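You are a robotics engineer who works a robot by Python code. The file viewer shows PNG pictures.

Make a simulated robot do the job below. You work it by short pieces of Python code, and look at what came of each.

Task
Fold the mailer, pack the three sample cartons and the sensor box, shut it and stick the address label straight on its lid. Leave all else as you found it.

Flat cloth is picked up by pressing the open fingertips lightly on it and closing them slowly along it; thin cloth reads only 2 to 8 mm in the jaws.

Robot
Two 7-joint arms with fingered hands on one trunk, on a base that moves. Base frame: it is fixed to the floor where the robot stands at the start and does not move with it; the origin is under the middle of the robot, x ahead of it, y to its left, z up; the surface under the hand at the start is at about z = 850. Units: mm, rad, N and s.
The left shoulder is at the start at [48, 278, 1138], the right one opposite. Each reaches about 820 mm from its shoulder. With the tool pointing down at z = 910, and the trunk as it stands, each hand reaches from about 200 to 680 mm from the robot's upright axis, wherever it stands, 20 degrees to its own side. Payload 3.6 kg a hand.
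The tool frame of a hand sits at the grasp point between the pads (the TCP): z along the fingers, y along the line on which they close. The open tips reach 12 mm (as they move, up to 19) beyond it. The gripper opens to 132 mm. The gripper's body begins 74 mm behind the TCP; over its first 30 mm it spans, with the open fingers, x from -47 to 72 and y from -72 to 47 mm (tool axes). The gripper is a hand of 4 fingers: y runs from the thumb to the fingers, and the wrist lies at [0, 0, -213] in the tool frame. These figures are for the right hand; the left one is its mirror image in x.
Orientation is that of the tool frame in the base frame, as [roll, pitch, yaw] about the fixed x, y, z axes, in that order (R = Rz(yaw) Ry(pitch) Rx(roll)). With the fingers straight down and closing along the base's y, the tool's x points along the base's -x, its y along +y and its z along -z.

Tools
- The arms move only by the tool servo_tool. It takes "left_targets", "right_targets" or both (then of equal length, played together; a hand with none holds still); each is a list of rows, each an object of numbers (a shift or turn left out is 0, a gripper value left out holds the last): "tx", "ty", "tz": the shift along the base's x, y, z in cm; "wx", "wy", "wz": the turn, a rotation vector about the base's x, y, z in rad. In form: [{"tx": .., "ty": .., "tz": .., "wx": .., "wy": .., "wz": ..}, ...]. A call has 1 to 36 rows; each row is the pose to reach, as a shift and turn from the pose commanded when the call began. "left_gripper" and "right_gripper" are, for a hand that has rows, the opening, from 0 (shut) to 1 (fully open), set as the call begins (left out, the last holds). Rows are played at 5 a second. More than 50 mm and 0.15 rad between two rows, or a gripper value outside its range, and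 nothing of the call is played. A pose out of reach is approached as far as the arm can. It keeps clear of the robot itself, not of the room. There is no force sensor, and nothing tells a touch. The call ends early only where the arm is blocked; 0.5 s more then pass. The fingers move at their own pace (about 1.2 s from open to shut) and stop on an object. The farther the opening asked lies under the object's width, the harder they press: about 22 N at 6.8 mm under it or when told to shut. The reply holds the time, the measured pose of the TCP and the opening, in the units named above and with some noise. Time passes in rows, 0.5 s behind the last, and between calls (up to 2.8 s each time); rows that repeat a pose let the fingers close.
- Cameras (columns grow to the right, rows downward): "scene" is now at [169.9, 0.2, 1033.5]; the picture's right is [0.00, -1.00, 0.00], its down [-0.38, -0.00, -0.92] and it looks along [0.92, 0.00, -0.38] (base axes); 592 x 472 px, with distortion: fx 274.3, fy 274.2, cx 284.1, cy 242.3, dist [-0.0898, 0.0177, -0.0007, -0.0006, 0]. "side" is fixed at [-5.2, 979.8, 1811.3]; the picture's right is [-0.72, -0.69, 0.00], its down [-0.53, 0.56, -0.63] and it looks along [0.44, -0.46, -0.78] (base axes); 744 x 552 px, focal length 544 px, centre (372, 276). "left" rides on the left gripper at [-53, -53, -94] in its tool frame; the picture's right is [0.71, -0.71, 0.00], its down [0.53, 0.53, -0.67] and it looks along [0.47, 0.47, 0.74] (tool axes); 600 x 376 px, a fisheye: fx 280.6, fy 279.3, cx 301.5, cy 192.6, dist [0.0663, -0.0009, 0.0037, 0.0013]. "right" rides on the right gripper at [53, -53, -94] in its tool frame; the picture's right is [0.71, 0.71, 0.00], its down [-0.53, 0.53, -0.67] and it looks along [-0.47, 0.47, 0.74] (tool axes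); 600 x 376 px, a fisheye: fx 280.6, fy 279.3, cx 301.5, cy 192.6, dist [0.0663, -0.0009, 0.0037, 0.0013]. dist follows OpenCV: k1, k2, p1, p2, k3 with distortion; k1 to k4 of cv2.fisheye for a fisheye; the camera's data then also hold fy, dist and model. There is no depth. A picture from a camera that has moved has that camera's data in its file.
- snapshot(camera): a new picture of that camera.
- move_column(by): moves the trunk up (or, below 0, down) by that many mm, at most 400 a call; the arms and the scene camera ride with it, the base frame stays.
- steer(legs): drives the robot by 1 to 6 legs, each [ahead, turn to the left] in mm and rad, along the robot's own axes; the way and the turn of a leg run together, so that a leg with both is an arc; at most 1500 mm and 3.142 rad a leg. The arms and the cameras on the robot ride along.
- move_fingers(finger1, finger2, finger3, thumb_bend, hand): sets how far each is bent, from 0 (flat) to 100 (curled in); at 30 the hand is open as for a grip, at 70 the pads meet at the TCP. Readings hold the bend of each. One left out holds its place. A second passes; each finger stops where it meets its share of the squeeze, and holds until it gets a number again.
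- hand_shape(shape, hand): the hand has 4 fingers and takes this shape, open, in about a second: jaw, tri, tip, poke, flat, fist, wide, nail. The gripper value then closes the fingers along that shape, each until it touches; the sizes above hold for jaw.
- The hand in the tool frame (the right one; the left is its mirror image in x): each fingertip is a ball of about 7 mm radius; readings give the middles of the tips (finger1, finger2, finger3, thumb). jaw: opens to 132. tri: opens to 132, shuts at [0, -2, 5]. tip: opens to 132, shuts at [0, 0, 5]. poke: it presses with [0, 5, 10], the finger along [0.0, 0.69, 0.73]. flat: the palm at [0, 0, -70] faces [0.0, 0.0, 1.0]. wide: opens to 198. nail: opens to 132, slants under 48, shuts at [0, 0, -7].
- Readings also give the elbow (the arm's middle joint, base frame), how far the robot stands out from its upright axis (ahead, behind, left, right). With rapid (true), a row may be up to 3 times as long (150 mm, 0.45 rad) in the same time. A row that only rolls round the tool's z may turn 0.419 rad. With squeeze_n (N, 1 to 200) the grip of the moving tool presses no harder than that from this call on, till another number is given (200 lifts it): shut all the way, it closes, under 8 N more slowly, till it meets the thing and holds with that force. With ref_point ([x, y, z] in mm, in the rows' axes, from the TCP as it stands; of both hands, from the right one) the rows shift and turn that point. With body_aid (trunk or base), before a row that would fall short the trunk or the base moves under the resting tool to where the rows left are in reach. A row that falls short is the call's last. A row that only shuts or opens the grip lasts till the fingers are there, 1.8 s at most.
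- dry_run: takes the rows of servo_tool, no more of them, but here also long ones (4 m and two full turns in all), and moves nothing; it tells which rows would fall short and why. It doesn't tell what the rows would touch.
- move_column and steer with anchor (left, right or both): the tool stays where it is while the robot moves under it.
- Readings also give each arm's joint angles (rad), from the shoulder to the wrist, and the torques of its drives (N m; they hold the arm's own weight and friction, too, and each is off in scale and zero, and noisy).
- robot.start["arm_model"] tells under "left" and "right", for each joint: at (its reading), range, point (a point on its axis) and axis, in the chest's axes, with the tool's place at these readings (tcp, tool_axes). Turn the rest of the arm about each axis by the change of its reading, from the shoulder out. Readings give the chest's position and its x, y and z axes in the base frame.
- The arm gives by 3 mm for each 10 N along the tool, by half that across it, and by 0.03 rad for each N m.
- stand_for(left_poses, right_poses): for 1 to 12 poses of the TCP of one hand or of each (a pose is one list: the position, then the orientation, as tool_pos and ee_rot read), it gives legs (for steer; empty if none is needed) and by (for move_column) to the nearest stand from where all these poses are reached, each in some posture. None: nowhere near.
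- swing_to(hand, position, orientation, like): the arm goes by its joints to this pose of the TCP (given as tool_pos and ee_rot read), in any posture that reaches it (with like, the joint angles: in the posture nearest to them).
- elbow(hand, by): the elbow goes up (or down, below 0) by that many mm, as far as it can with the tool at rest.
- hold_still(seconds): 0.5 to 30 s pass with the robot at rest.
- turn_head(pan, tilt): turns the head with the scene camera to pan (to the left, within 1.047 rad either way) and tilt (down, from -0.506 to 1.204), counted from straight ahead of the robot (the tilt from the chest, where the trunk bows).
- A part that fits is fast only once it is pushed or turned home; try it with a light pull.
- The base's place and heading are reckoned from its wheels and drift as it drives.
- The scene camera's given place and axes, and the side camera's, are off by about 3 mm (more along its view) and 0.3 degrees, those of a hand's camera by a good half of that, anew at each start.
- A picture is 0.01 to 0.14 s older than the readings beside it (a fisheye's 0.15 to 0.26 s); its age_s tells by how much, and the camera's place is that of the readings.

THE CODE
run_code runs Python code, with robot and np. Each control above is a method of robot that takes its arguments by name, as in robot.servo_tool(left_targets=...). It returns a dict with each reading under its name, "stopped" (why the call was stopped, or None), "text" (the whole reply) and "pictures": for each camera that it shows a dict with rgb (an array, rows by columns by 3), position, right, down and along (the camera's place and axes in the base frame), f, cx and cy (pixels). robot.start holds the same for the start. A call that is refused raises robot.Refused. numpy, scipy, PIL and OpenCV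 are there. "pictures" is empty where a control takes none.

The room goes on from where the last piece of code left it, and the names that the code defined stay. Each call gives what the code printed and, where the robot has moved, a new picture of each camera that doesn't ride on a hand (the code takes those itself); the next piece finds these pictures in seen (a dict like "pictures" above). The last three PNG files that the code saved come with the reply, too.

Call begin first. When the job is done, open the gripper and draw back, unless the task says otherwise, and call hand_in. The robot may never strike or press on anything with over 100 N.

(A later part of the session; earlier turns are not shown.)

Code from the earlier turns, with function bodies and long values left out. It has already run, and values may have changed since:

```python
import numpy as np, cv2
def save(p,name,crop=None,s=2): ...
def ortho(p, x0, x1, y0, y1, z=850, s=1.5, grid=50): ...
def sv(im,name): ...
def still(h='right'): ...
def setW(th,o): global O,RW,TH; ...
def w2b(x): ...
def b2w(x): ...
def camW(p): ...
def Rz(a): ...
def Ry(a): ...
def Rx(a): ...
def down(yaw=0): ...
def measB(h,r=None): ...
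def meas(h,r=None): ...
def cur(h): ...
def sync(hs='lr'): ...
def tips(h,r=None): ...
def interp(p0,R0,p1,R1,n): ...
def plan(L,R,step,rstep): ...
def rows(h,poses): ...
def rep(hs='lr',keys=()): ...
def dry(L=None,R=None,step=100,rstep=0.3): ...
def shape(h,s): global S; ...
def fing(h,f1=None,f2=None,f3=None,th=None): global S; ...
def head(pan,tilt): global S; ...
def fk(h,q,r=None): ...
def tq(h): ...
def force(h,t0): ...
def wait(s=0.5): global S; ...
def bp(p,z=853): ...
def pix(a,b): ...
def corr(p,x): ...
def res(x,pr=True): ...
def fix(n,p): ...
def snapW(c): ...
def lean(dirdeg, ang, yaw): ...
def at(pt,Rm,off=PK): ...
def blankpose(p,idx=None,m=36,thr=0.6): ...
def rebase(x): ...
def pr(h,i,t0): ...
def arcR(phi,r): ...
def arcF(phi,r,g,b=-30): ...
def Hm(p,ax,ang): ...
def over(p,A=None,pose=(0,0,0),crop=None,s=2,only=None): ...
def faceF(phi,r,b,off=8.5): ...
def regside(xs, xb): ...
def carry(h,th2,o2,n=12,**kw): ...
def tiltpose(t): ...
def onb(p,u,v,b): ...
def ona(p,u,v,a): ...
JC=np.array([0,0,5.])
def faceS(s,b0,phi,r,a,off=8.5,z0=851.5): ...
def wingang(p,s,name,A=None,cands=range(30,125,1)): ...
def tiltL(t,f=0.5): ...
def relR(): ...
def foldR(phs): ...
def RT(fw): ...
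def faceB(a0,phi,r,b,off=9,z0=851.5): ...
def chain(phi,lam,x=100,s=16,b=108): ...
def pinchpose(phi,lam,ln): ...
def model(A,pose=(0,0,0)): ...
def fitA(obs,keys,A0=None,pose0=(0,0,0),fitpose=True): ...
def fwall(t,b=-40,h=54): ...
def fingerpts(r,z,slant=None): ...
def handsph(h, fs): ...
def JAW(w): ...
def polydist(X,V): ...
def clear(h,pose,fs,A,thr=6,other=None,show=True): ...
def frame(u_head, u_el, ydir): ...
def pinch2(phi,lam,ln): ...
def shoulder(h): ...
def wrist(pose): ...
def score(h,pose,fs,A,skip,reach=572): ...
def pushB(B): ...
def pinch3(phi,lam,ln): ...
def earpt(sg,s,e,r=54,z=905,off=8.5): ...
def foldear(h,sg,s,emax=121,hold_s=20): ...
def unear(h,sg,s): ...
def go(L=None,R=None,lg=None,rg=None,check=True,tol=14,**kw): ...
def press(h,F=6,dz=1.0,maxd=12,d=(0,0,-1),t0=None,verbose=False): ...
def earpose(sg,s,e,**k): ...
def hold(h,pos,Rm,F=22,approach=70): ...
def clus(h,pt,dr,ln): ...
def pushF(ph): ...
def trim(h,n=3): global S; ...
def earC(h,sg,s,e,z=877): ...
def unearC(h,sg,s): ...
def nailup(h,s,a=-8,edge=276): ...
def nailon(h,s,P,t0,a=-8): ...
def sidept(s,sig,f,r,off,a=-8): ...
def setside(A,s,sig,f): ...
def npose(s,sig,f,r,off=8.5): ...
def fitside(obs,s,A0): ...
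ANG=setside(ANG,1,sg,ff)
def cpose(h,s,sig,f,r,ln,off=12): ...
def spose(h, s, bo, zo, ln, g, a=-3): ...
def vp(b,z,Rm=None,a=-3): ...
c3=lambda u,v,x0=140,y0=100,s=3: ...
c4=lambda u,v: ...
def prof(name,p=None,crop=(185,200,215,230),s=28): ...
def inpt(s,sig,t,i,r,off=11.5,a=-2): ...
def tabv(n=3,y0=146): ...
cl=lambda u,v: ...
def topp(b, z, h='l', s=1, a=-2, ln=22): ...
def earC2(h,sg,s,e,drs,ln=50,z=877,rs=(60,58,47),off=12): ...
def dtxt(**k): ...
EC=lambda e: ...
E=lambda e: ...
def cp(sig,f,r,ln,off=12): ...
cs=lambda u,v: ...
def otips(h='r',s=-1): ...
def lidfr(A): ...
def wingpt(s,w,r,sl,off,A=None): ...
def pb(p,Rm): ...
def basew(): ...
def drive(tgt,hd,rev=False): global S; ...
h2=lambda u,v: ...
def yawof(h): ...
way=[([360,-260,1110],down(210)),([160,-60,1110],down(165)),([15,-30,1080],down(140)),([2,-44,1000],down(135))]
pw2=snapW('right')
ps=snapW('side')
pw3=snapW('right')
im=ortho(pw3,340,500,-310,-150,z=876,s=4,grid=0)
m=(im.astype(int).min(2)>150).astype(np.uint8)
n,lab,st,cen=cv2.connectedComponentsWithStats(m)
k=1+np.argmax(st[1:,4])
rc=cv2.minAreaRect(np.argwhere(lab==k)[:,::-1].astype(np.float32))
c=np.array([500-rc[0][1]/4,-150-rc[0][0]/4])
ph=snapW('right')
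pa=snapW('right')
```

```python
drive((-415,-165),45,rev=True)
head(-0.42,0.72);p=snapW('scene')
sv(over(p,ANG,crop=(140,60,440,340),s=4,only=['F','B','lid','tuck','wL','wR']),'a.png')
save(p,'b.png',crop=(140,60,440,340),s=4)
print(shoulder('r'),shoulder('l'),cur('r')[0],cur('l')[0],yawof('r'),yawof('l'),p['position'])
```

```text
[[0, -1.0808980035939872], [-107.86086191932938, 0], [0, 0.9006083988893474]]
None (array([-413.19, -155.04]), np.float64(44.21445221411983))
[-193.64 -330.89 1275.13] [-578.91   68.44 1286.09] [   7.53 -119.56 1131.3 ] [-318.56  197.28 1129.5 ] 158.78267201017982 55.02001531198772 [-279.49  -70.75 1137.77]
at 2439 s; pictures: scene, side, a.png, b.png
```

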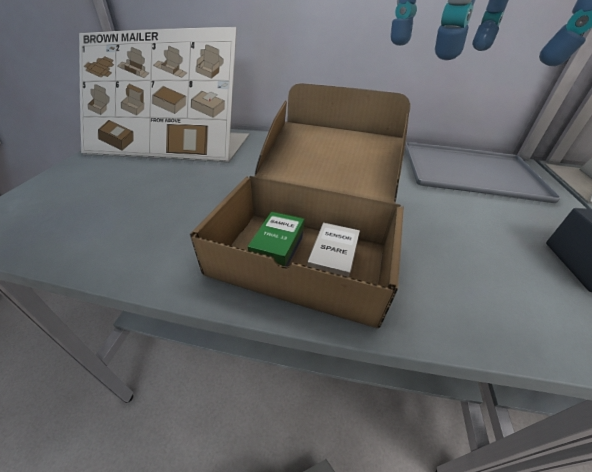

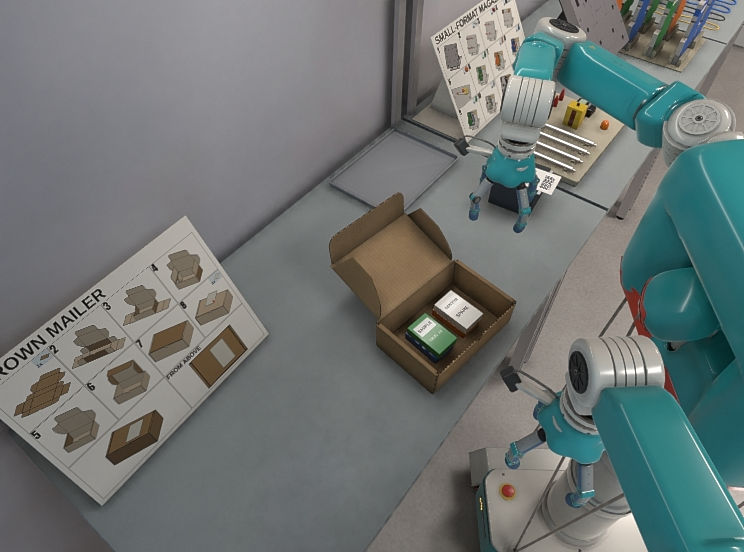

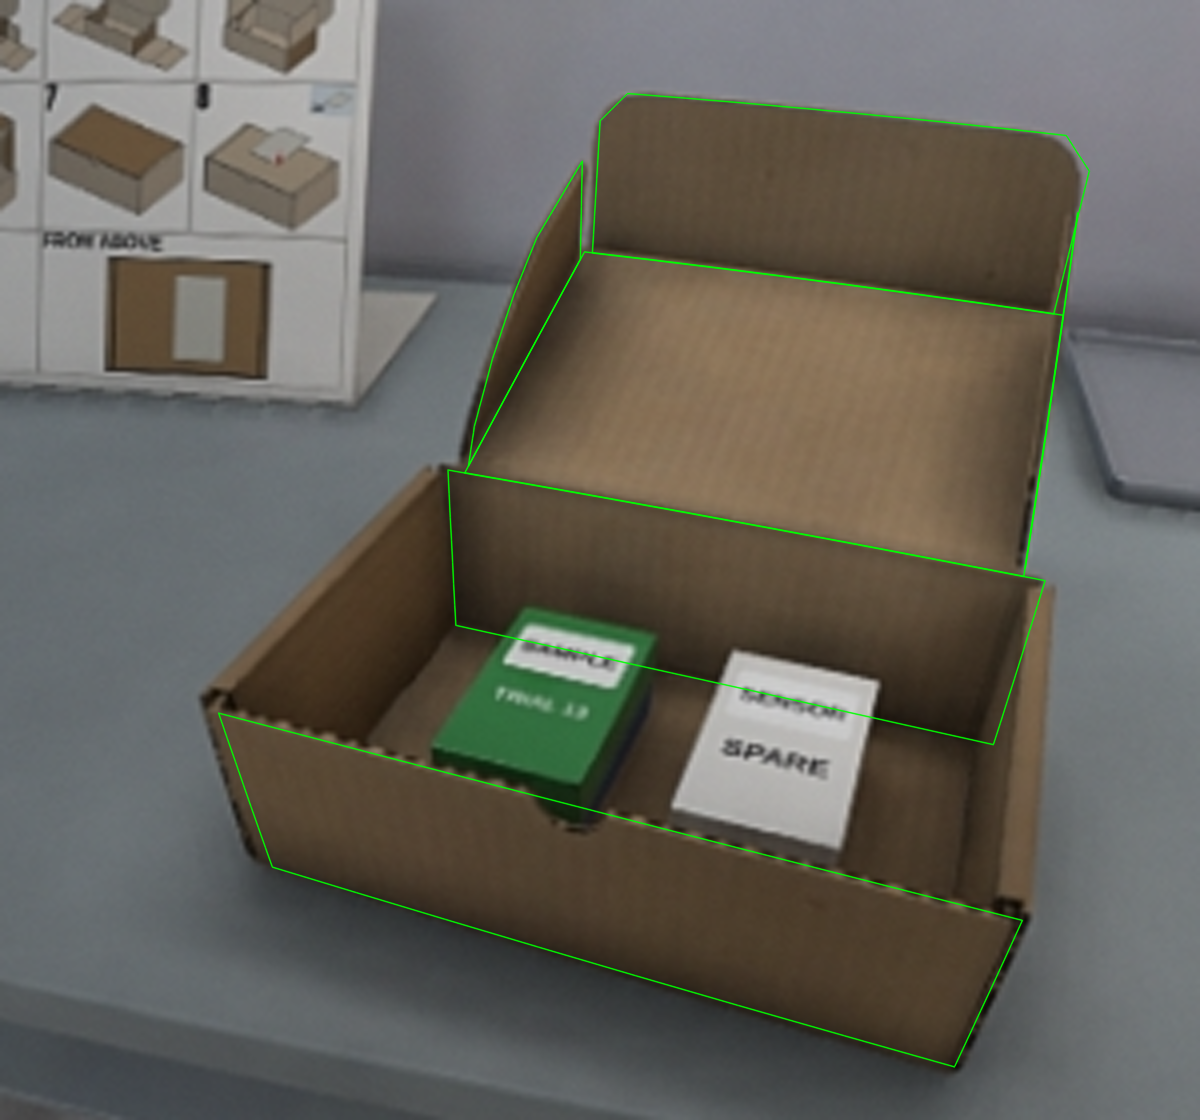

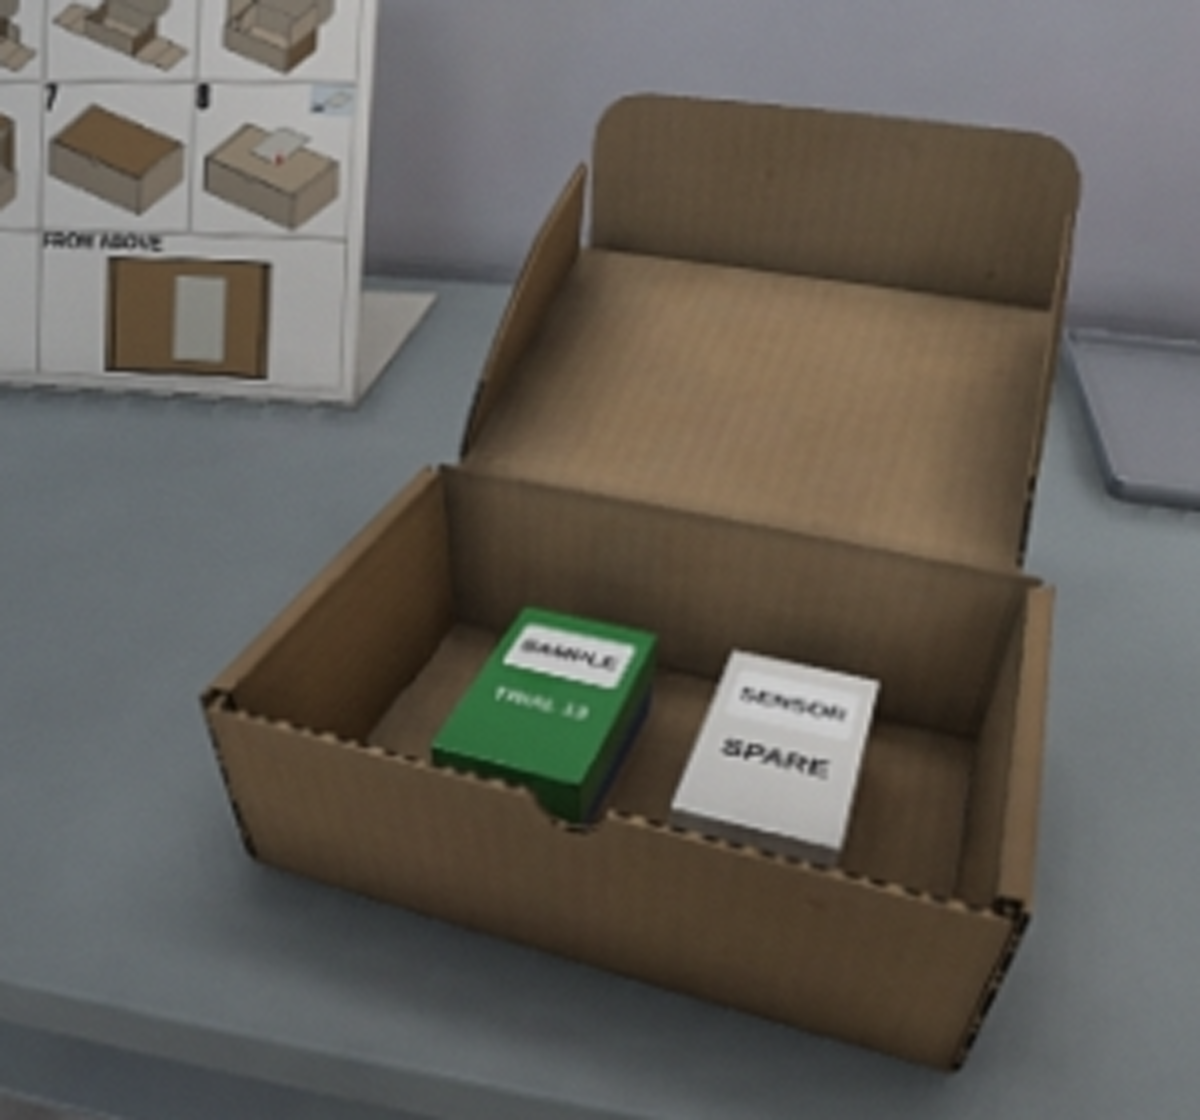

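```python
z4=lambda u,v:c3(u,v,140,60,4)
obs=[(p,'F',1,z4(212,708)),(p,'F',2,z4(1017,917)),(p,'F',3,z4(950,1068)),(p,'F',0,z4(260,862)),(p,'B',1,z4(441,467)),(p,'B',2,z4(1042,580)),(p,'wL',5,z4(583,164)),(p,'lid',1,z4(581,250))]
x=fitA(obs,[])
regside((0,0,0),x[:3]);rebase(x[:3])
def d2(t): return np.array([np.cos(np.radians(t)),0,np.sin(np.radians(t))])
def HH(A=None): 
    A=A or ANG;return np.array([76.5,0,851.5])+74.5*d2(A['B'])
def tuckpt(e,tau,r,off=8.5): return HH()+150*d2(e)+r*d2(e+tau)+off*d2(e+tau-90)
def lidpt(e,l,off=8.5): return HH()+(150-l)*d2(e)+off*d2(e-90)
def AA(e,tau): 
    A=dict(ANG);A['lid']=e-A['B'];A['tuck']=tau;return A
gP=0.55;hwP=0.707*(7+66*gP)
def pushpose(pt,b=-25,ln=0):  # near pair of an open jaw at pt
    Rm=lean(180,ln,135);l=np.radians(ln);c=np.array(pt)+[hwP*np.cos(l),b,-hwP*np.sin(l)];return at(c,Rm,JC)
E=[17.8,30,45,60,75,90,105,120,135]
PP=[pushpose(tuckpt(e,64,48)) for e in E]
for e,q in zip(E,PP): print(e,q[0],end='');clear('r',q,JAW(gP),AA(e,64),8)
pre=pushpose(tuckpt(17.8,63,48,22))
print(dtxt(R=[(pre[0]+[0,0,90],pre[1]),pre]+PP))
HP=topp(116,934.5,'l',1,a=-35,ln=40)
for e in (90,110,125,135): clear('l',HP,JAW(0),AA(e,64),8)
print(dtxt(L=[(HP[0]+[0,0,60],HP[1]),HP]),wrist(HP))
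```

```text
fit [-0.    1.59 -0.18] res [ 0.4  0.6 -0.7  0.5 -0.6 -0.6  2.   0.6  1.   0.4 -0.3 -0.  -0.8 -0.9  0.4  0.3]
17.8 [ 270.  -25. 1023.]    {'f3/tuck': -7.4, 'f2/tuck': -7.4, 'f2tip/tuck': -4.5, 'f3tip/tuck': -4.5}
30 [ 246.96  -25.   1054.32]    {'f3/tuck': -4.0, 'f2/tuck': -4.0, 'f2tip/tuck': -2.8, 'f3tip/tuck': -2.8}
45 [ 210.4   -25.   1085.06]    {'f2tip/tuck': -0.6, 'f3tip/tuck': -0.6, 'f3/tuck': 0.3, 'f2/tuck': 0.3}
60 [ 167.13  -25.   1105.3 ]    {'f2tip/tuck': -0.0, 'f3tip/tuck': -0.0, 'f3/tuck': 4.5, 'f2/tuck': 4.5}
75 [ 120.09  -25.   1113.64]    {'f2tip/tuck': -0.0, 'f3tip/tuck': -0.0}
90 [  72.5   -25.   1109.53]    {'f2tip/tuck': -0.0, 'f3tip/tuck': -0.0}
105 [  27.6   -25.   1093.24]    {'f2tip/tuck': -0.0, 'f3tip/tuck': -0.0}
120 [ -11.56  -25.   1065.88]    {'f2tip/tuck': 0.0, 'f3tip/tuck': 0.0, 'thtip/lid': 5.1, 'f1tip/lid': 5.1, 'thtip/tuck': 5.2, 'f1tip/tuck': 5.2}
135 [ -42.3   -25.   1029.32]    {'thtip/lid': -4.6, 'f1tip/lid': -4.6, 'f2tip/tuck': 0.0, 'f3tip/tuck': 0.0, 'thtip/tuck': 4.9, 'f1tip/tuck': 4.9, 'f1/lid': 7.9, 'th/lid': 7.9}
every row is in reach
    {'f2tip/tL': 0.0, 'f3tip/tL': 0.0, 'f2tip/sL': 0.9, 'f3tip/sL': 0.9, 'f2tip/iL': 1.1, 'f3tip/iL': 1.1, 'f3tip/eFL': 2.1, 'f2tip/eFL': 3.1, 'f3/sL': 6.6, 'f2/sL': 6.6, 'f3/tL': 6.6, 'f2/tL': 6.6, 'thtip/tL': 6.7, 'f1tip/tL': 6.7, 'thtip/iL': 6.7, 'f1tip/iL': 6.7}
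    {'cam/tuck': -5.0, 'f2tip/tL': 0.0, 'f3tip/tL': 0.0, 'f2tip/sL': 0.9, 'f3tip/sL': 0.9, 'f2tip/iL': 1.1, 'f3tip/iL': 1.1, 'f3tip/eFL': 2.1, 'f2tip/eFL': 3.1, 'f3/sL': 6.6, 'f2/sL': 6.6, 'f3/tL': 6.6, 'f2/tL': 6.6, 'thtip/tL': 6.7, 'f1tip/tL': 6.7, 'thtip/iL': 6.7, 'f1tip/iL': 6.7}
    {'f2tip/tL': 0.0, 'f3tip/tL': 0.0, 'f2tip/sL': 0.9, 'f3tip/sL': 0.9, 'f2tip/iL': 1.1, 'f3tip/iL': 1.1, 'f3tip/eFL': 2.1, 'f2tip/eFL': 3.1, 'f3/sL': 6.6, 'f2/sL': 6.6, 'f3/tL': 6.6, 'f2/tL': 6.6, 'thtip/tL': 6.7, 'f1tip/tL': 6.7, 'thtip/iL': 6.7, 'f1tip/iL': 6.7, 'f1/wL': 7.7}
    {'f2tip/tL': 0.0, 'f3tip/tL': 0.0, 'f2tip/sL': 0.9, 'f3tip/sL': 0.9, 'f2tip/iL': 1.1, 'f3tip/iL': 1.1, 'f3tip/eFL': 2.1, 'f2tip/eFL': 3.1, 'f1/wL': 3.9, 'f1tip/wL': 4.9, 'f3/sL': 6.6, 'f2/sL': 6.6, 'f3/tL': 6.6, 'f2/tL': 6.6, 'thtip/tL': 6.7, 'f1tip/tL': 6.7, 'thtip/iL': 6.7, 'f1tip/iL': 6.7}
every row is in reach [ -35.    252.34 1104.68]
at 2439 s; pictures: scene, side
```

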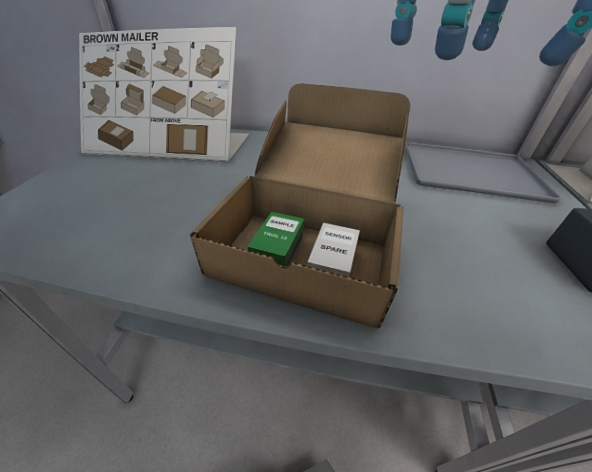

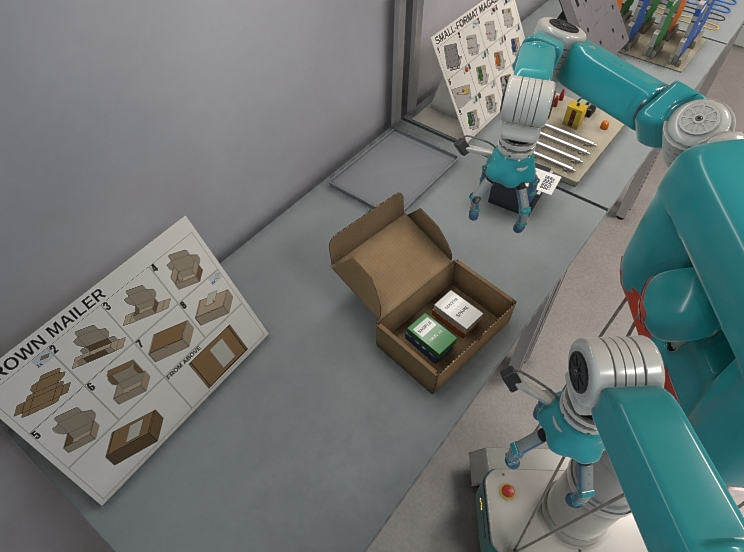

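```python
HP=topp(116,934.5,'l',1,a=-35,ln=30)
go(L=(HP[0]+[-20,20,90],HP[1]),lg=0,squeeze_n=200,step=30,hold=4,quiet=True)
go(L=(HP[0]+[0,0,12],HP[1]),step=15,hold=3);trim('l')
go(L=(HP[0]+[0,0,6],HP[1]),hold=2,quiet=True)
press('l',12,dz=2,maxd=20)
go(R=[([150,-60,1140],down(140)),(pre[0]+[0,0,95],pre[1])],rg=gP,step=30,quiet=True,hold=1)
go(R=pre,step=14,hold=1)
save(snapW('side'),'a.png',crop=(300,100,560,400),s=3)
P1=[(PP[0][0]+[7,0,0],PP[0][1]),(PP[1][0]+[4,0,0],PP[1][1])]+PP[2:4]
go(R=P1,step=7,hold=1)
p=snapW('scene');sv(over(p,AA(60,66),only=['F','B','lid','tuck','wL','wR']),'b.png')
ps=snapW('side');sv(over(ps,AA(60,66),crop=(300,100,560,400),s=3,only=['F','B','lid','tuck','wL','wR']),'c.png')
```

```text
l [-35.6 114.8 953. ] err [-0.6  0.6 -0.3] rerr [-0.3 -0.1  0.2] w 0.0 q [ 1.35  0.1  -1.28  0.73 -1.24  1.36 -2.35]
trim l [-0.6   0.79 -0.11]
press l at [-35.   114.21 937.31] meas [-36.76 112.92 942.4 ] F [-3.47  0.17 12.58]
  r [ 281.8  -25.6 1022.3] err [-2.4 -0.6  1.7] rerr [ 0.1 -0.1  0. ] w 71.9 q [ 1.23  0.86 -1.05  0.91 -1.71  1.56  0.26]
  r [ 167.1  -26.1 1105.5] err [ 0.  -1.1  0.2] rerr [ 0.2 -0.1 -0. ] w 72.2 q [ 1.26  1.04 -0.98  1.54 -1.6   1.72  0.73]
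at 2460 s; pictures: scene, side, a.png, b.png, c.png
```

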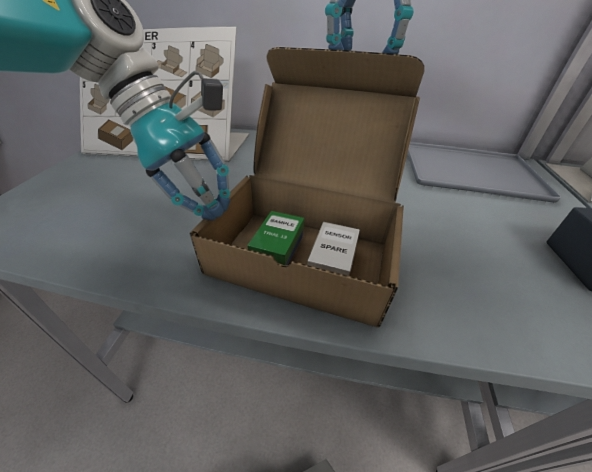

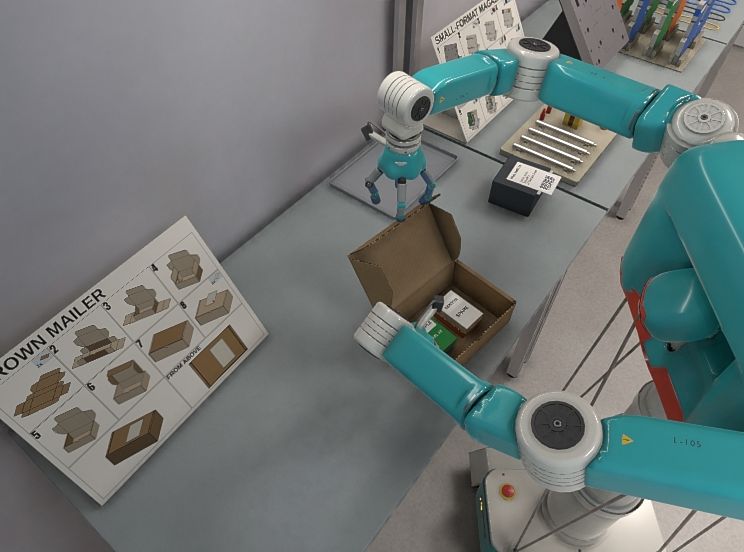

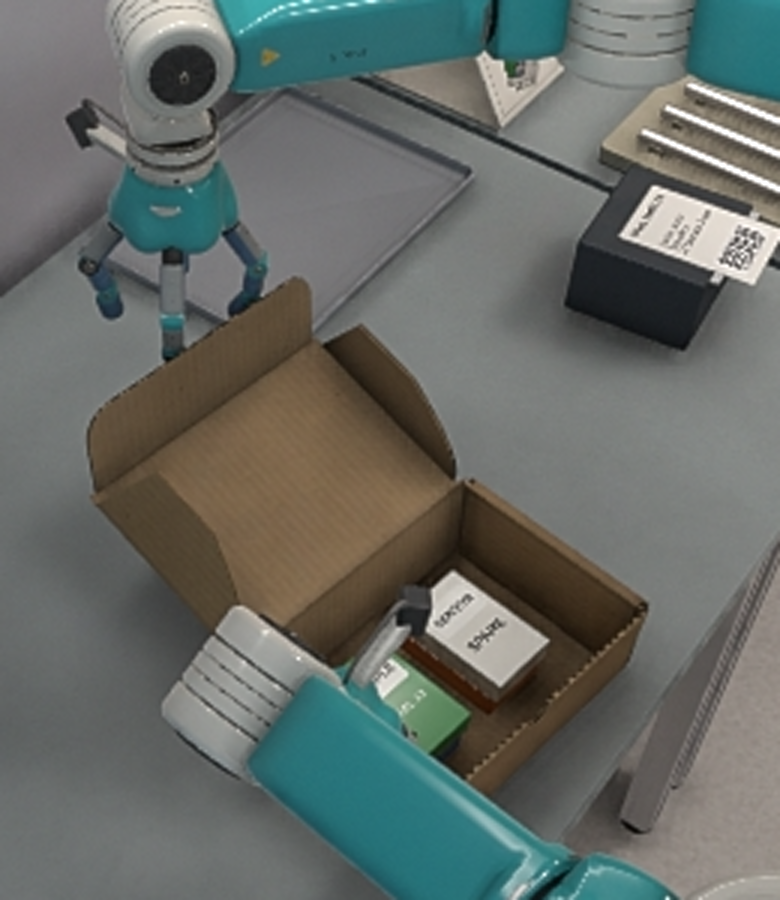

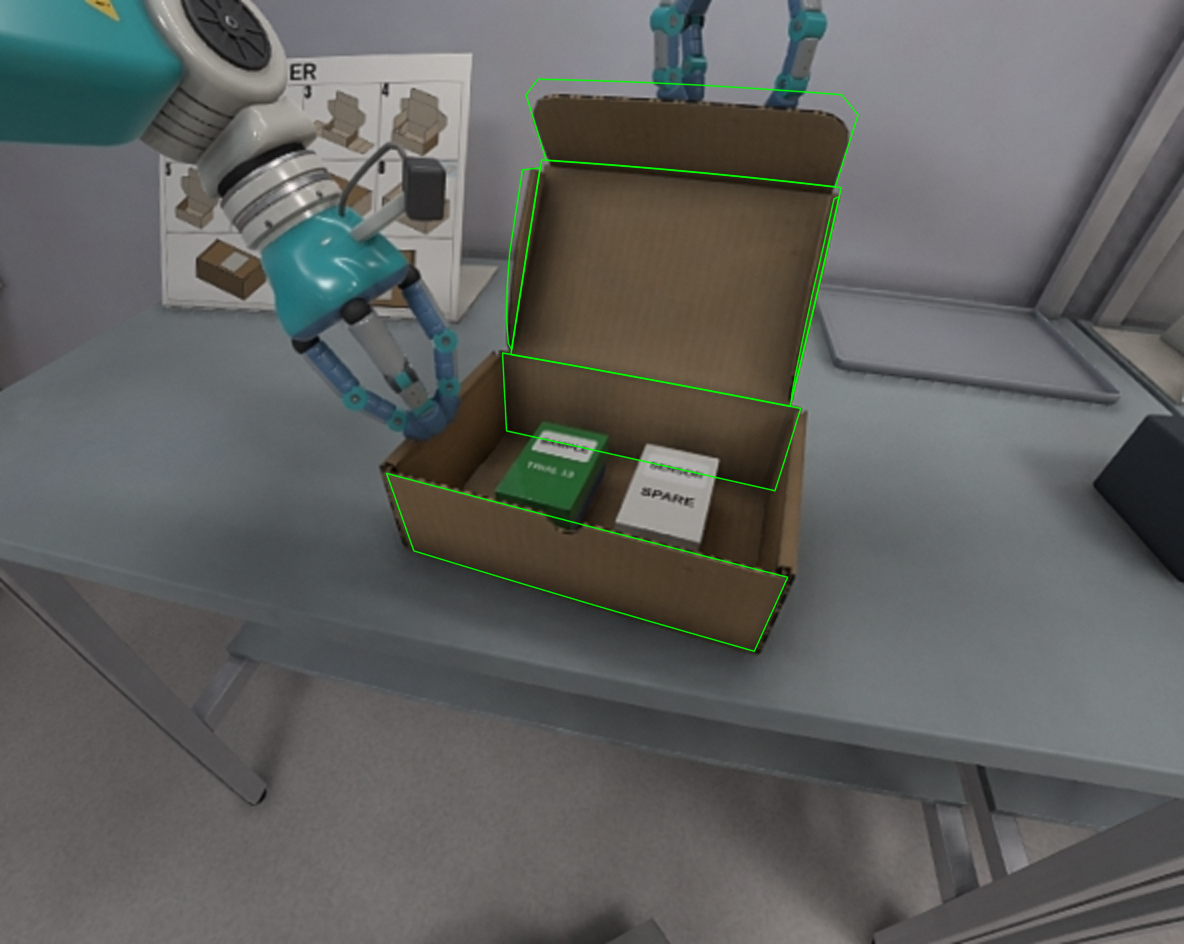

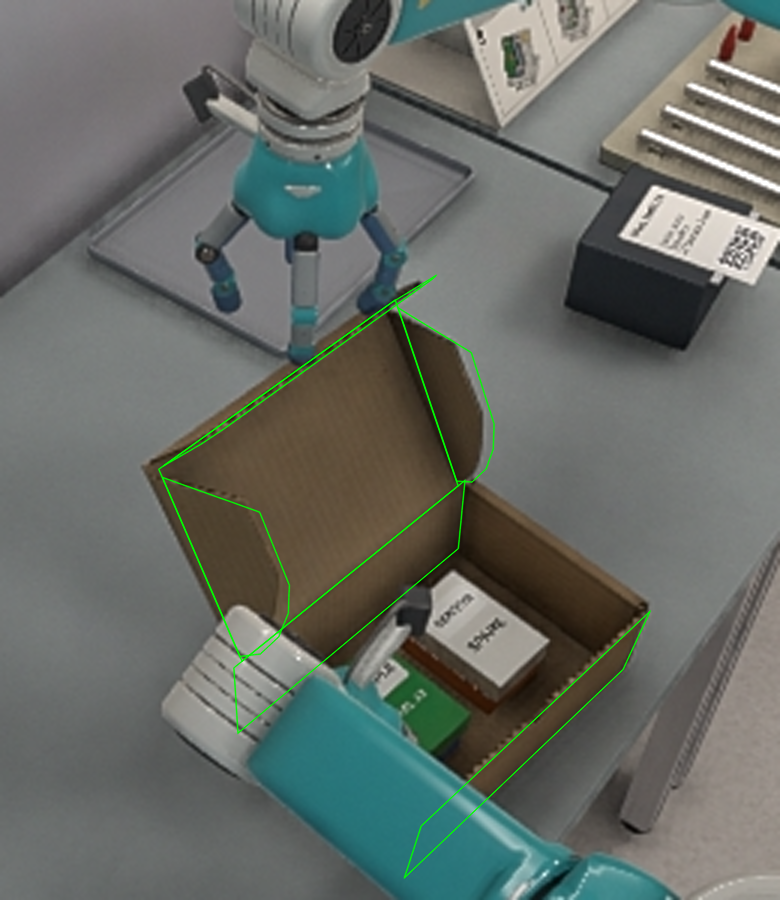

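```python
z3=lambda u,v:c3(u,v,300,100,3)
obs=[(p,'lid',1,h2(546,166)),(p,'lid',2,h2(838,194)),(p,'tuck',2,h2(547,96)),(p,'tuck',3,h2(832,113)),(ps,'lid',1,z3(144,467)),(ps,'wL',5,z3(246,501)),(ps,'wR',5,z3(457,345))]
x=fitA(obs,['lid','tuck'],AA(57,68),fitpose=False)
e,tau=x[3]+ANG['B'],x[4];T=tips('r');T=T[np.argsort(T[:,0])[:2]].mean(0)
K=HH()+150*d2(e);print(e,tau,'r',(T-K)@d2(e+tau),'off',(T-K)@d2(e+tau-90))
```

```text
fit [  0.     0.     0.   -31.4   75.13] res [ 0.3  0.4 -0.3  0.4 -2.4 -0.2  2.   0.1  0.8 -0.1 -0.4  0.1 -0.2 -0.5]
54.90286985941165 75.13144943209501 r 59.608954513076604 off 10.114436585571736
at 2460 s; pictures: none, as the robot has not moved
```

```python
go(R=[pushpose(tuckpt(e,74.5,r,9.5)) for e,r in((65,58),(75,57),(85,56),(96,55))],step=7,hold=1)
wait(4)
q=cur('r');go(R=[(q[0]+[6,0,18],q[1]),(q[0]+[70,0,22],q[1]),(q[0]+[115,0,15],q[1])],step=10,hold=2,quiet=True)
p=snapW('scene');sv(over(p,AA(86,63),only=['F','B','lid','tuck','wL','wR']),'b.png')
ps=snapW('side');sv(over(ps,AA(86,63),crop=(300,100,560,400),s=3,only=['F','B','lid','tuck','wL','wR']),'c.png')
print(cur('r')[0])
```

```text
r [  40.7  -26.3 1097.2] err [-2.8 -1.3 -1.3] rerr [ 0.1 -0.1 -0. ] w 72.3 q [ 1.24  1.01 -0.97  1.95 -1.56  1.73  1.17]
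[ 158.56  -25.   1113.47]
at 2471 s; pictures: scene, side, b.png, c.png
```

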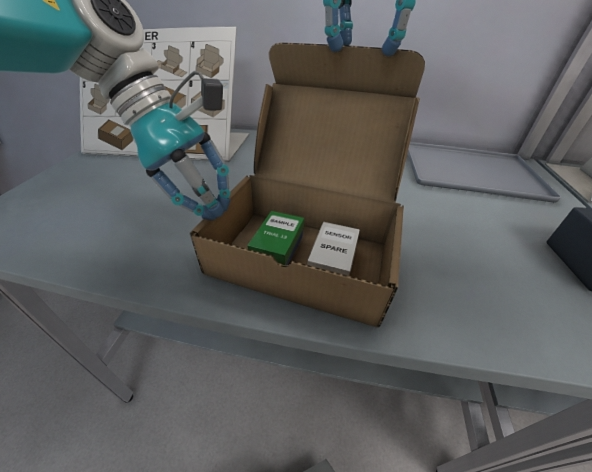

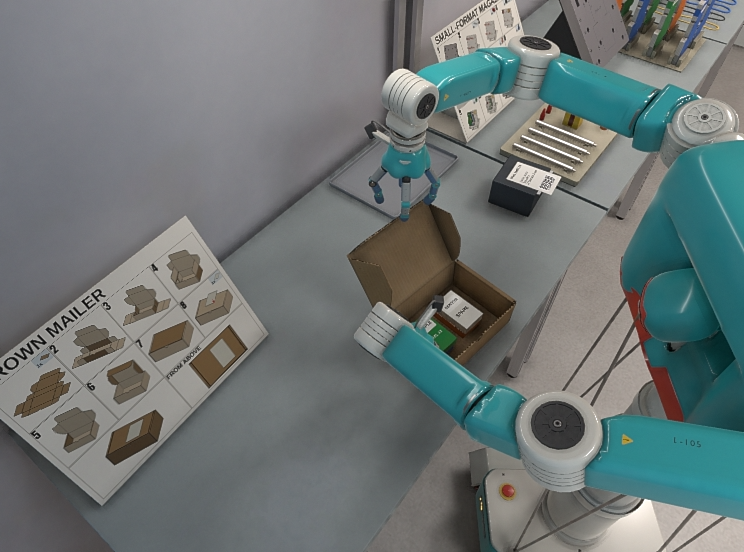

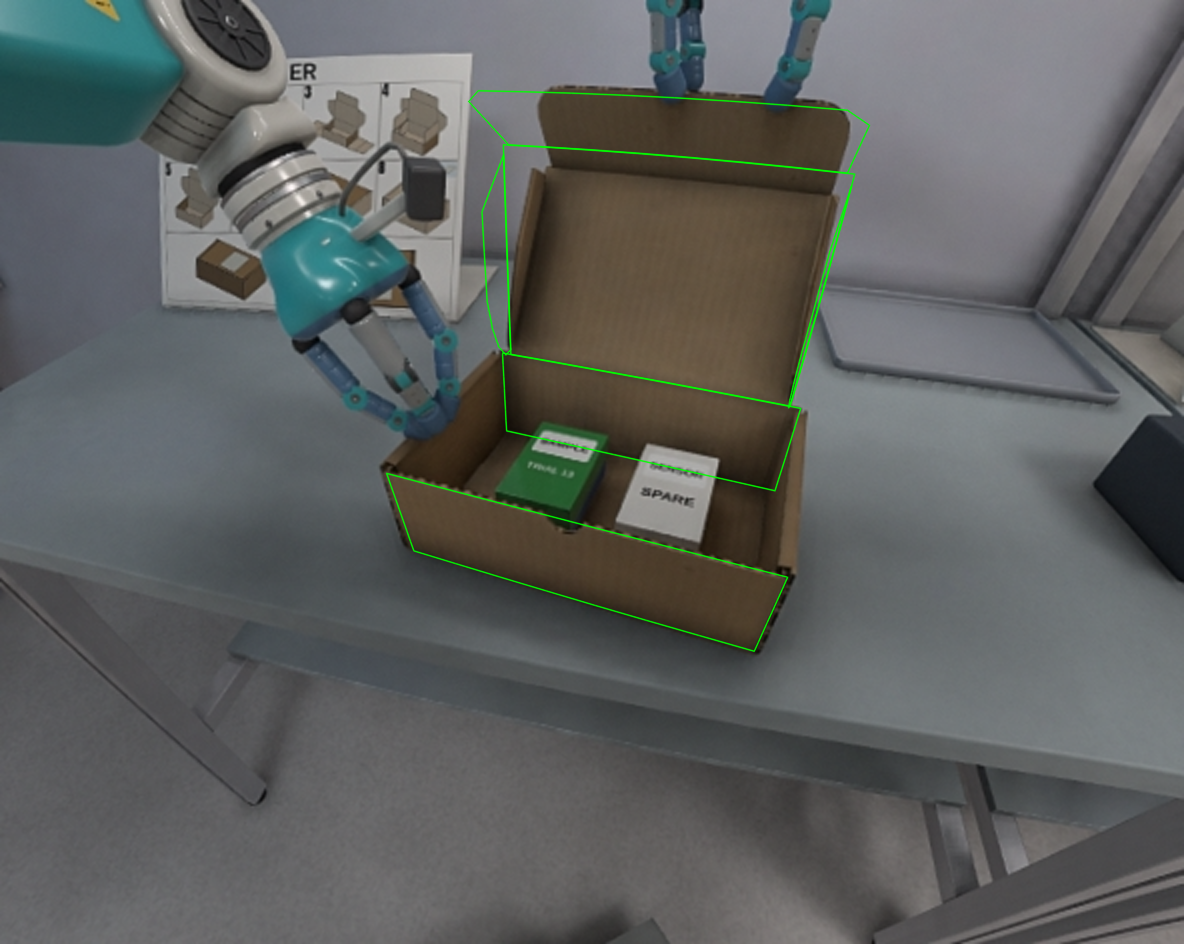

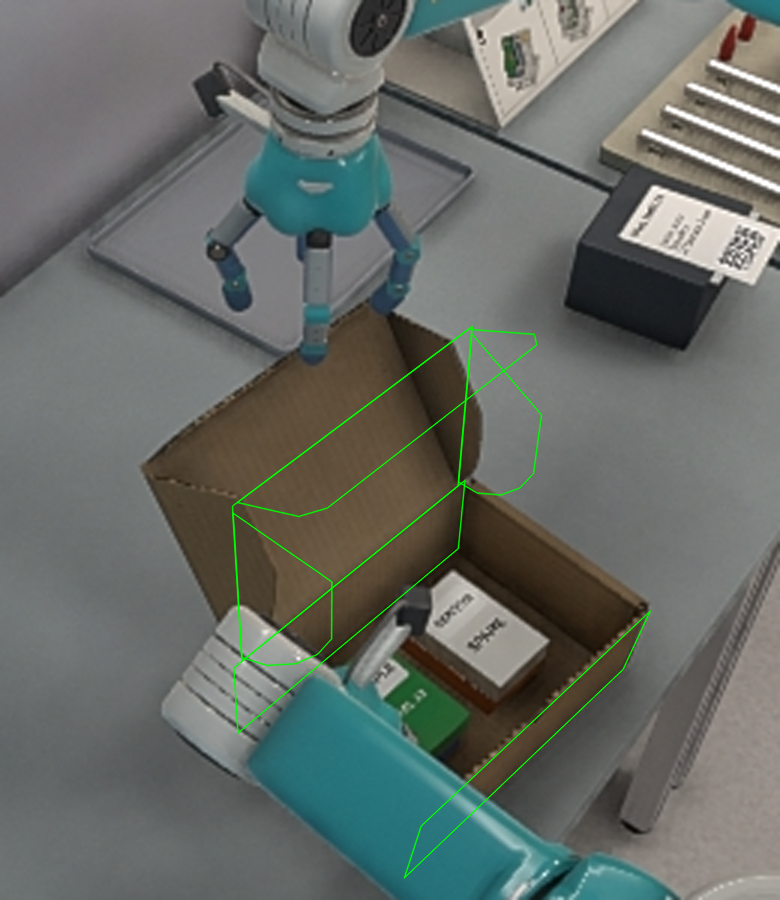

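```python
q=cur('r');go(R=[(q[0]+[-8,0,5],q[1]),(q[0]+[-8,0,50],q[1])],step=8,hold=2,quiet=True)
p=snapW('scene');sv(over(p,AA(53,63),only=['F','B','lid','tuck','wL','wR']),'b.png')
ps=snapW('side');sv(over(ps,AA(53,63),crop=(300,100,560,400),s=3,only=['F','B','lid','tuck','wL','wR']),'c.png')
```

```text
at 2474 s; pictures: scene, side, b.png, c.png
```

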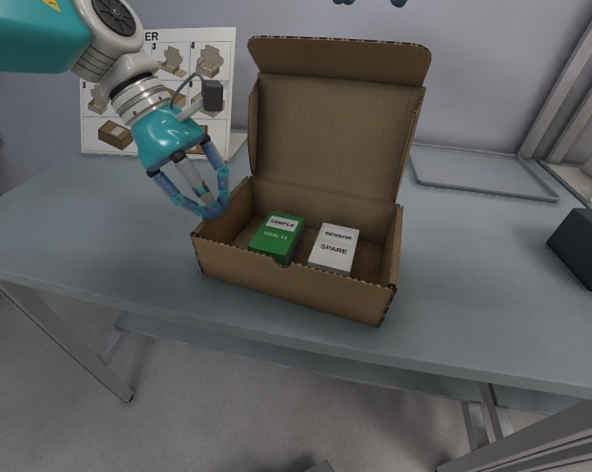

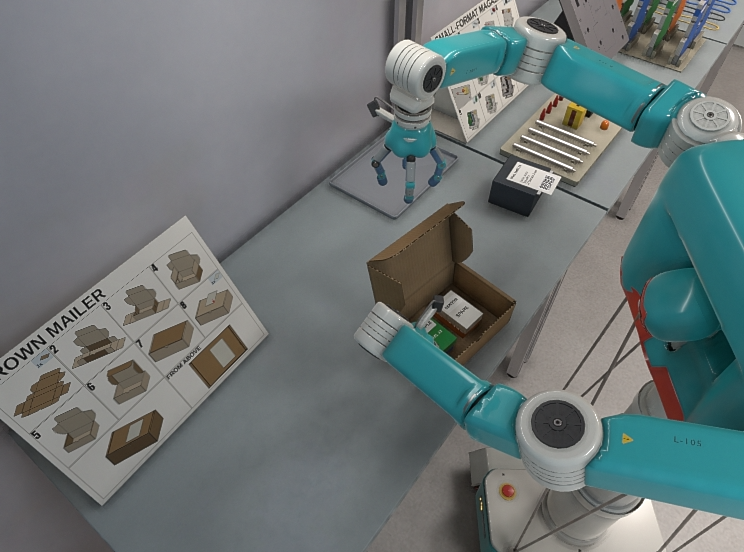

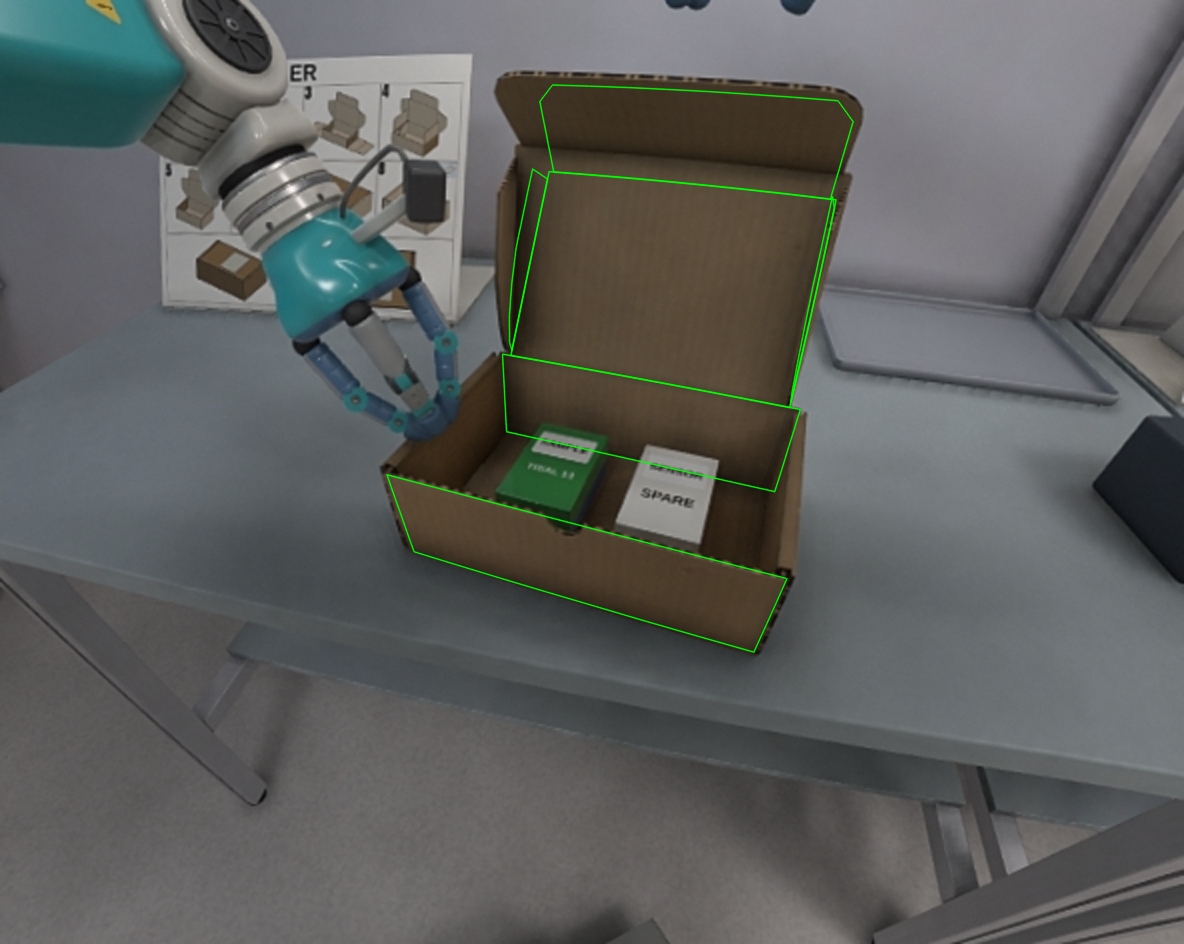

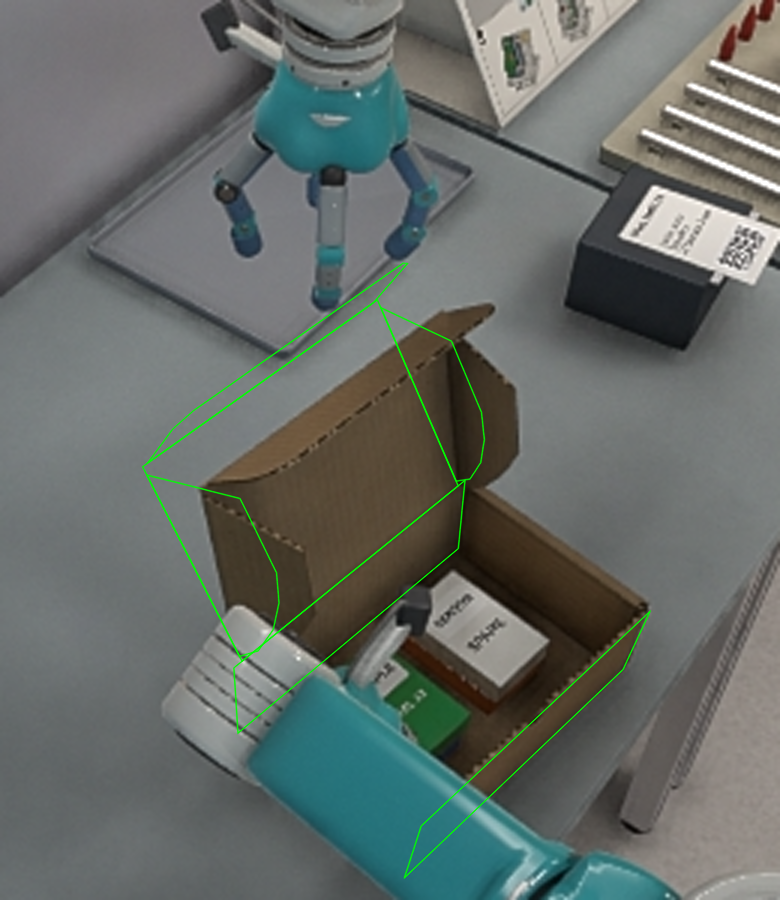

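```python
obs=[(p,'lid',1,h2(516,146)),(p,'lid',2,h2(851,174)),(p,'tuck',2,h2(510,73)),(p,'tuck',3,h2(848,91)),(ps,'lid',1,z3(202,487)),(ps,'wL',5,z3(302,548)),(ps,'wR',5,z3(515,387))]
x=fitA(obs,['lid','tuck'],AA(76,60),fitpose=False);e0,tau0=x[3]+ANG['B'],x[4];print(e0,tau0)
c=HP[0]+HP[1]@JC
HP2=at(c,lean(-90,30,45),JC)
for e in (90,110,125,135,140): clear('l',HP2,JAW(0),AA(e,tau0),8)
go(L=(HP[0]+[0,8,25],HP[1]),step=10,quiet=True)
go(L=(HP2[0]+[0,8,25],HP2[1]),rstep=0.14,quiet=True,hold=1)
go(L=(HP2[0]+[0,0,10],HP2[1]),hold=3);trim('l')
go(L=(HP2[0]+[0,0,5],HP2[1]),hold=2,quiet=True)
press('l',12,dz=2,maxd=20)
E=[e0,90,100,110,120,130,138];LN=[0,0,0,0,0,0,0]
PL=[pushpose(lidpt(e,26,8.5+max(0,(100-e)*0.45))) for e in E]
for e,q in zip(E,PL): print(e,q[0],end='');clear('r',q,JAW(gP),AA(e,tau0),5,other=('l',cur('l'),JAW(0)))
print(dtxt(R=[(PL[0][0]+[15,0,100],PL[0][1]),(PL[0][0]+[15,0,0],PL[0][1])]+PL))
```

```text
fit [  0.     0.     0.   -10.67  61.89] res [ 1.9  0.3 -0.8  0.4 -2.5  0.4 -0.3 -0.7 -0.5 -0.4  0.5  0.8 -0.2 -0.2]
75.63101144301321 61.888702046372195
    {'f2tip/tL': 0.0, 'f1tip/tL': 0.0, 'f2tip/sL': 0.9, 'f1tip/sL': 0.9, 'f2tip/iL': 1.1, 'f1tip/iL': 1.1, 'f2tip/eFL': 2.1, 'f1tip/eFL': 3.1, 'thtip/tL': 5.6, 'f3tip/tL': 5.6, 'thtip/iL': 5.6, 'f3tip/iL': 5.6, 'f1/sL': 8.0, 'f2/sL': 8.0, 'f1/tL': 8.0, 'f2/tL': 8.0}
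    {'f2tip/tL': 0.0, 'f1tip/tL': 0.0, 'f2tip/sL': 0.9, 'f1tip/sL': 0.9, 'f2tip/iL': 1.1, 'f1tip/iL': 1.1, 'f2tip/eFL': 2.1, 'f1tip/eFL': 3.1, 'thtip/tL': 5.6, 'f3tip/tL': 5.6, 'thtip/iL': 5.6, 'f3tip/iL': 5.6, 'f1/sL': 8.0, 'f2/sL': 8.0, 'f1/tL': 8.0, 'f2/tL': 8.0}
    {'f2tip/tL': 0.0, 'f1tip/tL': 0.0, 'f2tip/sL': 0.9, 'f1tip/sL': 0.9, 'f2tip/iL': 1.1, 'f1tip/iL': 1.1, 'f2tip/eFL': 2.1, 'f1tip/eFL': 3.1, 'th/wL': 4.4, 'thtip/tL': 5.6, 'f3tip/tL': 5.6, 'thtip/iL': 5.6, 'f3tip/iL': 5.6, 'thtip/wL': 7.9, 'f1/sL': 8.0, 'f2/sL': 8.0, 'f1/tL': 8.0, 'f2/tL': 8.0}
    {'f2tip/tL': 0.0, 'f1tip/tL': 0.0, 'th/wL': 0.6, 'f2tip/sL': 0.9, 'f1tip/sL': 0.9, 'f2tip/iL': 1.1, 'f1tip/iL': 1.1, 'f2tip/eFL': 2.1, 'thtip/wL': 2.9, 'f1tip/eFL': 3.1, 'palm/lid': 4.6, 'f3/wL': 5.3, 'thtip/tL': 5.6, 'f3tip/tL': 5.6, 'thtip/iL': 5.6, 'f3tip/iL': 5.6, 'palm/wL': 6.4, 'f3tip/wL': 6.7, 'th/lid': 7.6, 'f1/sL': 8.0, 'f2/sL': 8.0, 'f1/tL': 8.0, 'f2/tL': 8.0}
    {'th/wL': -1.4, 'f2tip/tL': 0.0, 'f1tip/tL': 0.0, 'thtip/wL': 0.9, 'f2tip/sL': 0.9, 'f1tip/sL': 0.9, 'f2tip/iL': 1.1, 'f1tip/iL': 1.1, 'f2tip/eFL': 2.1, 'f3/wL': 2.7, 'f1tip/eFL': 3.1, 'th/lid': 3.2, 'f3tip/wL': 3.7, 'thtip/tL': 5.6, 'f3tip/tL': 5.6, 'thtip/iL': 5.6, 'f3tip/iL': 5.6, 'f1/sL': 8.0, 'f2/sL': 8.0, 'f1/tL': 8.0, 'f2/tL': 8.0}
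  l [-34.2 114.9 949.3] err [ 0.8  0.6 -2. ] rerr [-0.3 -0.  -0.3] w 0.0 q [ 1.4   0.09 -1.4   0.7  -1.11  1.32 -0.83]
trim l [ 0.8   0.81 -1.91]
press l at [-35.   114.21 934.31] meas [-35.65 112.23 940.  ] F [-2.28  0.52 16.9 ]
75.63101144301321 [ 161.55  -25.   1046.13]    {'f3/lid': -4.2, 'f2/lid': -4.2, 'f3/tuck': -4.2, 'f2/tuck': -4.2}
90 [ 124.92  -25.   1054.84]    {'f3/lid': -2.8, 'f2/lid': -2.8, 'f3/tuck': -2.8, 'f2/tuck': -2.8, 'f2tip/lid': 1.2, 'f3tip/lid': 1.2}
100 [  98.76  -25.   1054.44]    {'f3/lid': -2.9, 'f2/lid': -2.9, 'f3/tuck': -2.9, 'f2/tuck': -2.9, 'f2tip/lid': -1.9, 'f3tip/lid': -1.9}
110 [  77.5   -25.   1050.27]    {'f2tip/lid': -0.5, 'f3tip/lid': -0.5, 'f3/lid': 0.6, 'f2/lid': 0.6, 'f3/tuck': 1.6, 'f2/tuck': 1.6}
120 [  57.28  -25.   1042.48]    {'f2tip/lid': -0.0, 'f3tip/lid': -0.0, 'f3/lid': 3.4, 'f2/lid': 3.4}
130 [  38.73  -25.   1031.3 ]    {'f2tip/lid': -0.0, 'f3tip/lid': -0.0}
138 [  25.46  -25.   1020.13]    {'f2tip/lid': -0.0, 'f3tip/lid': -0.0}
every row is in reach
at 2484 s; pictures: scene, side
```

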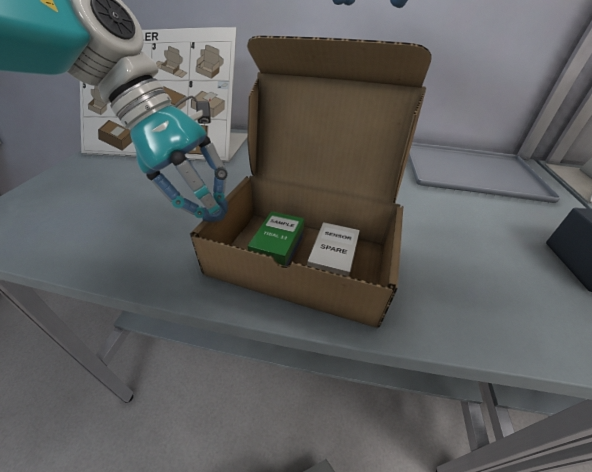

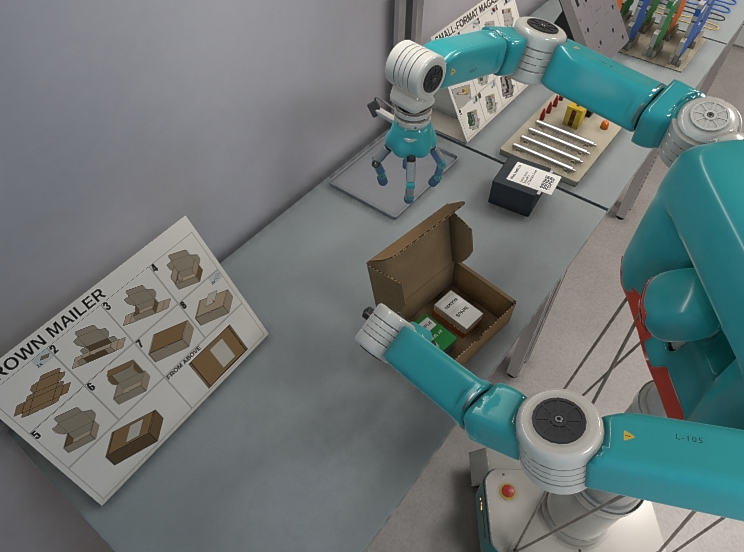

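```python
go(R=[(PL[0][0]+[22,0,115],PL[0][1]),(PL[0][0]+[22,0,0],PL[0][1])],step=15,quiet=True,hold=1)
go(R=PL[:5]+[pushpose(lidpt(125,26))],step=6,hold=1)
wait(6)
p=snapW('scene');sv(over(p,AA(125,62),only=['F','B','lid','tuck','wL','wR']),'b.png')
ps=snapW('side');sv(over(ps,AA(125,62),crop=(300,150,560,400),s=4,only=['F','B','lid','tuck','wL','wR']),'c.png')
save(snapW('left'),'a.png')
```

```text
r [  46.2  -25.3 1035.4] err [-1.6 -0.3 -1.9] rerr [ 0.2 -0.1 -0. ] w 72.3 q [ 1.18  1.   -1.09  1.94 -1.66  1.59  1.14]
at 2499 s; pictures: scene, side, b.png, c.png, a.png
```

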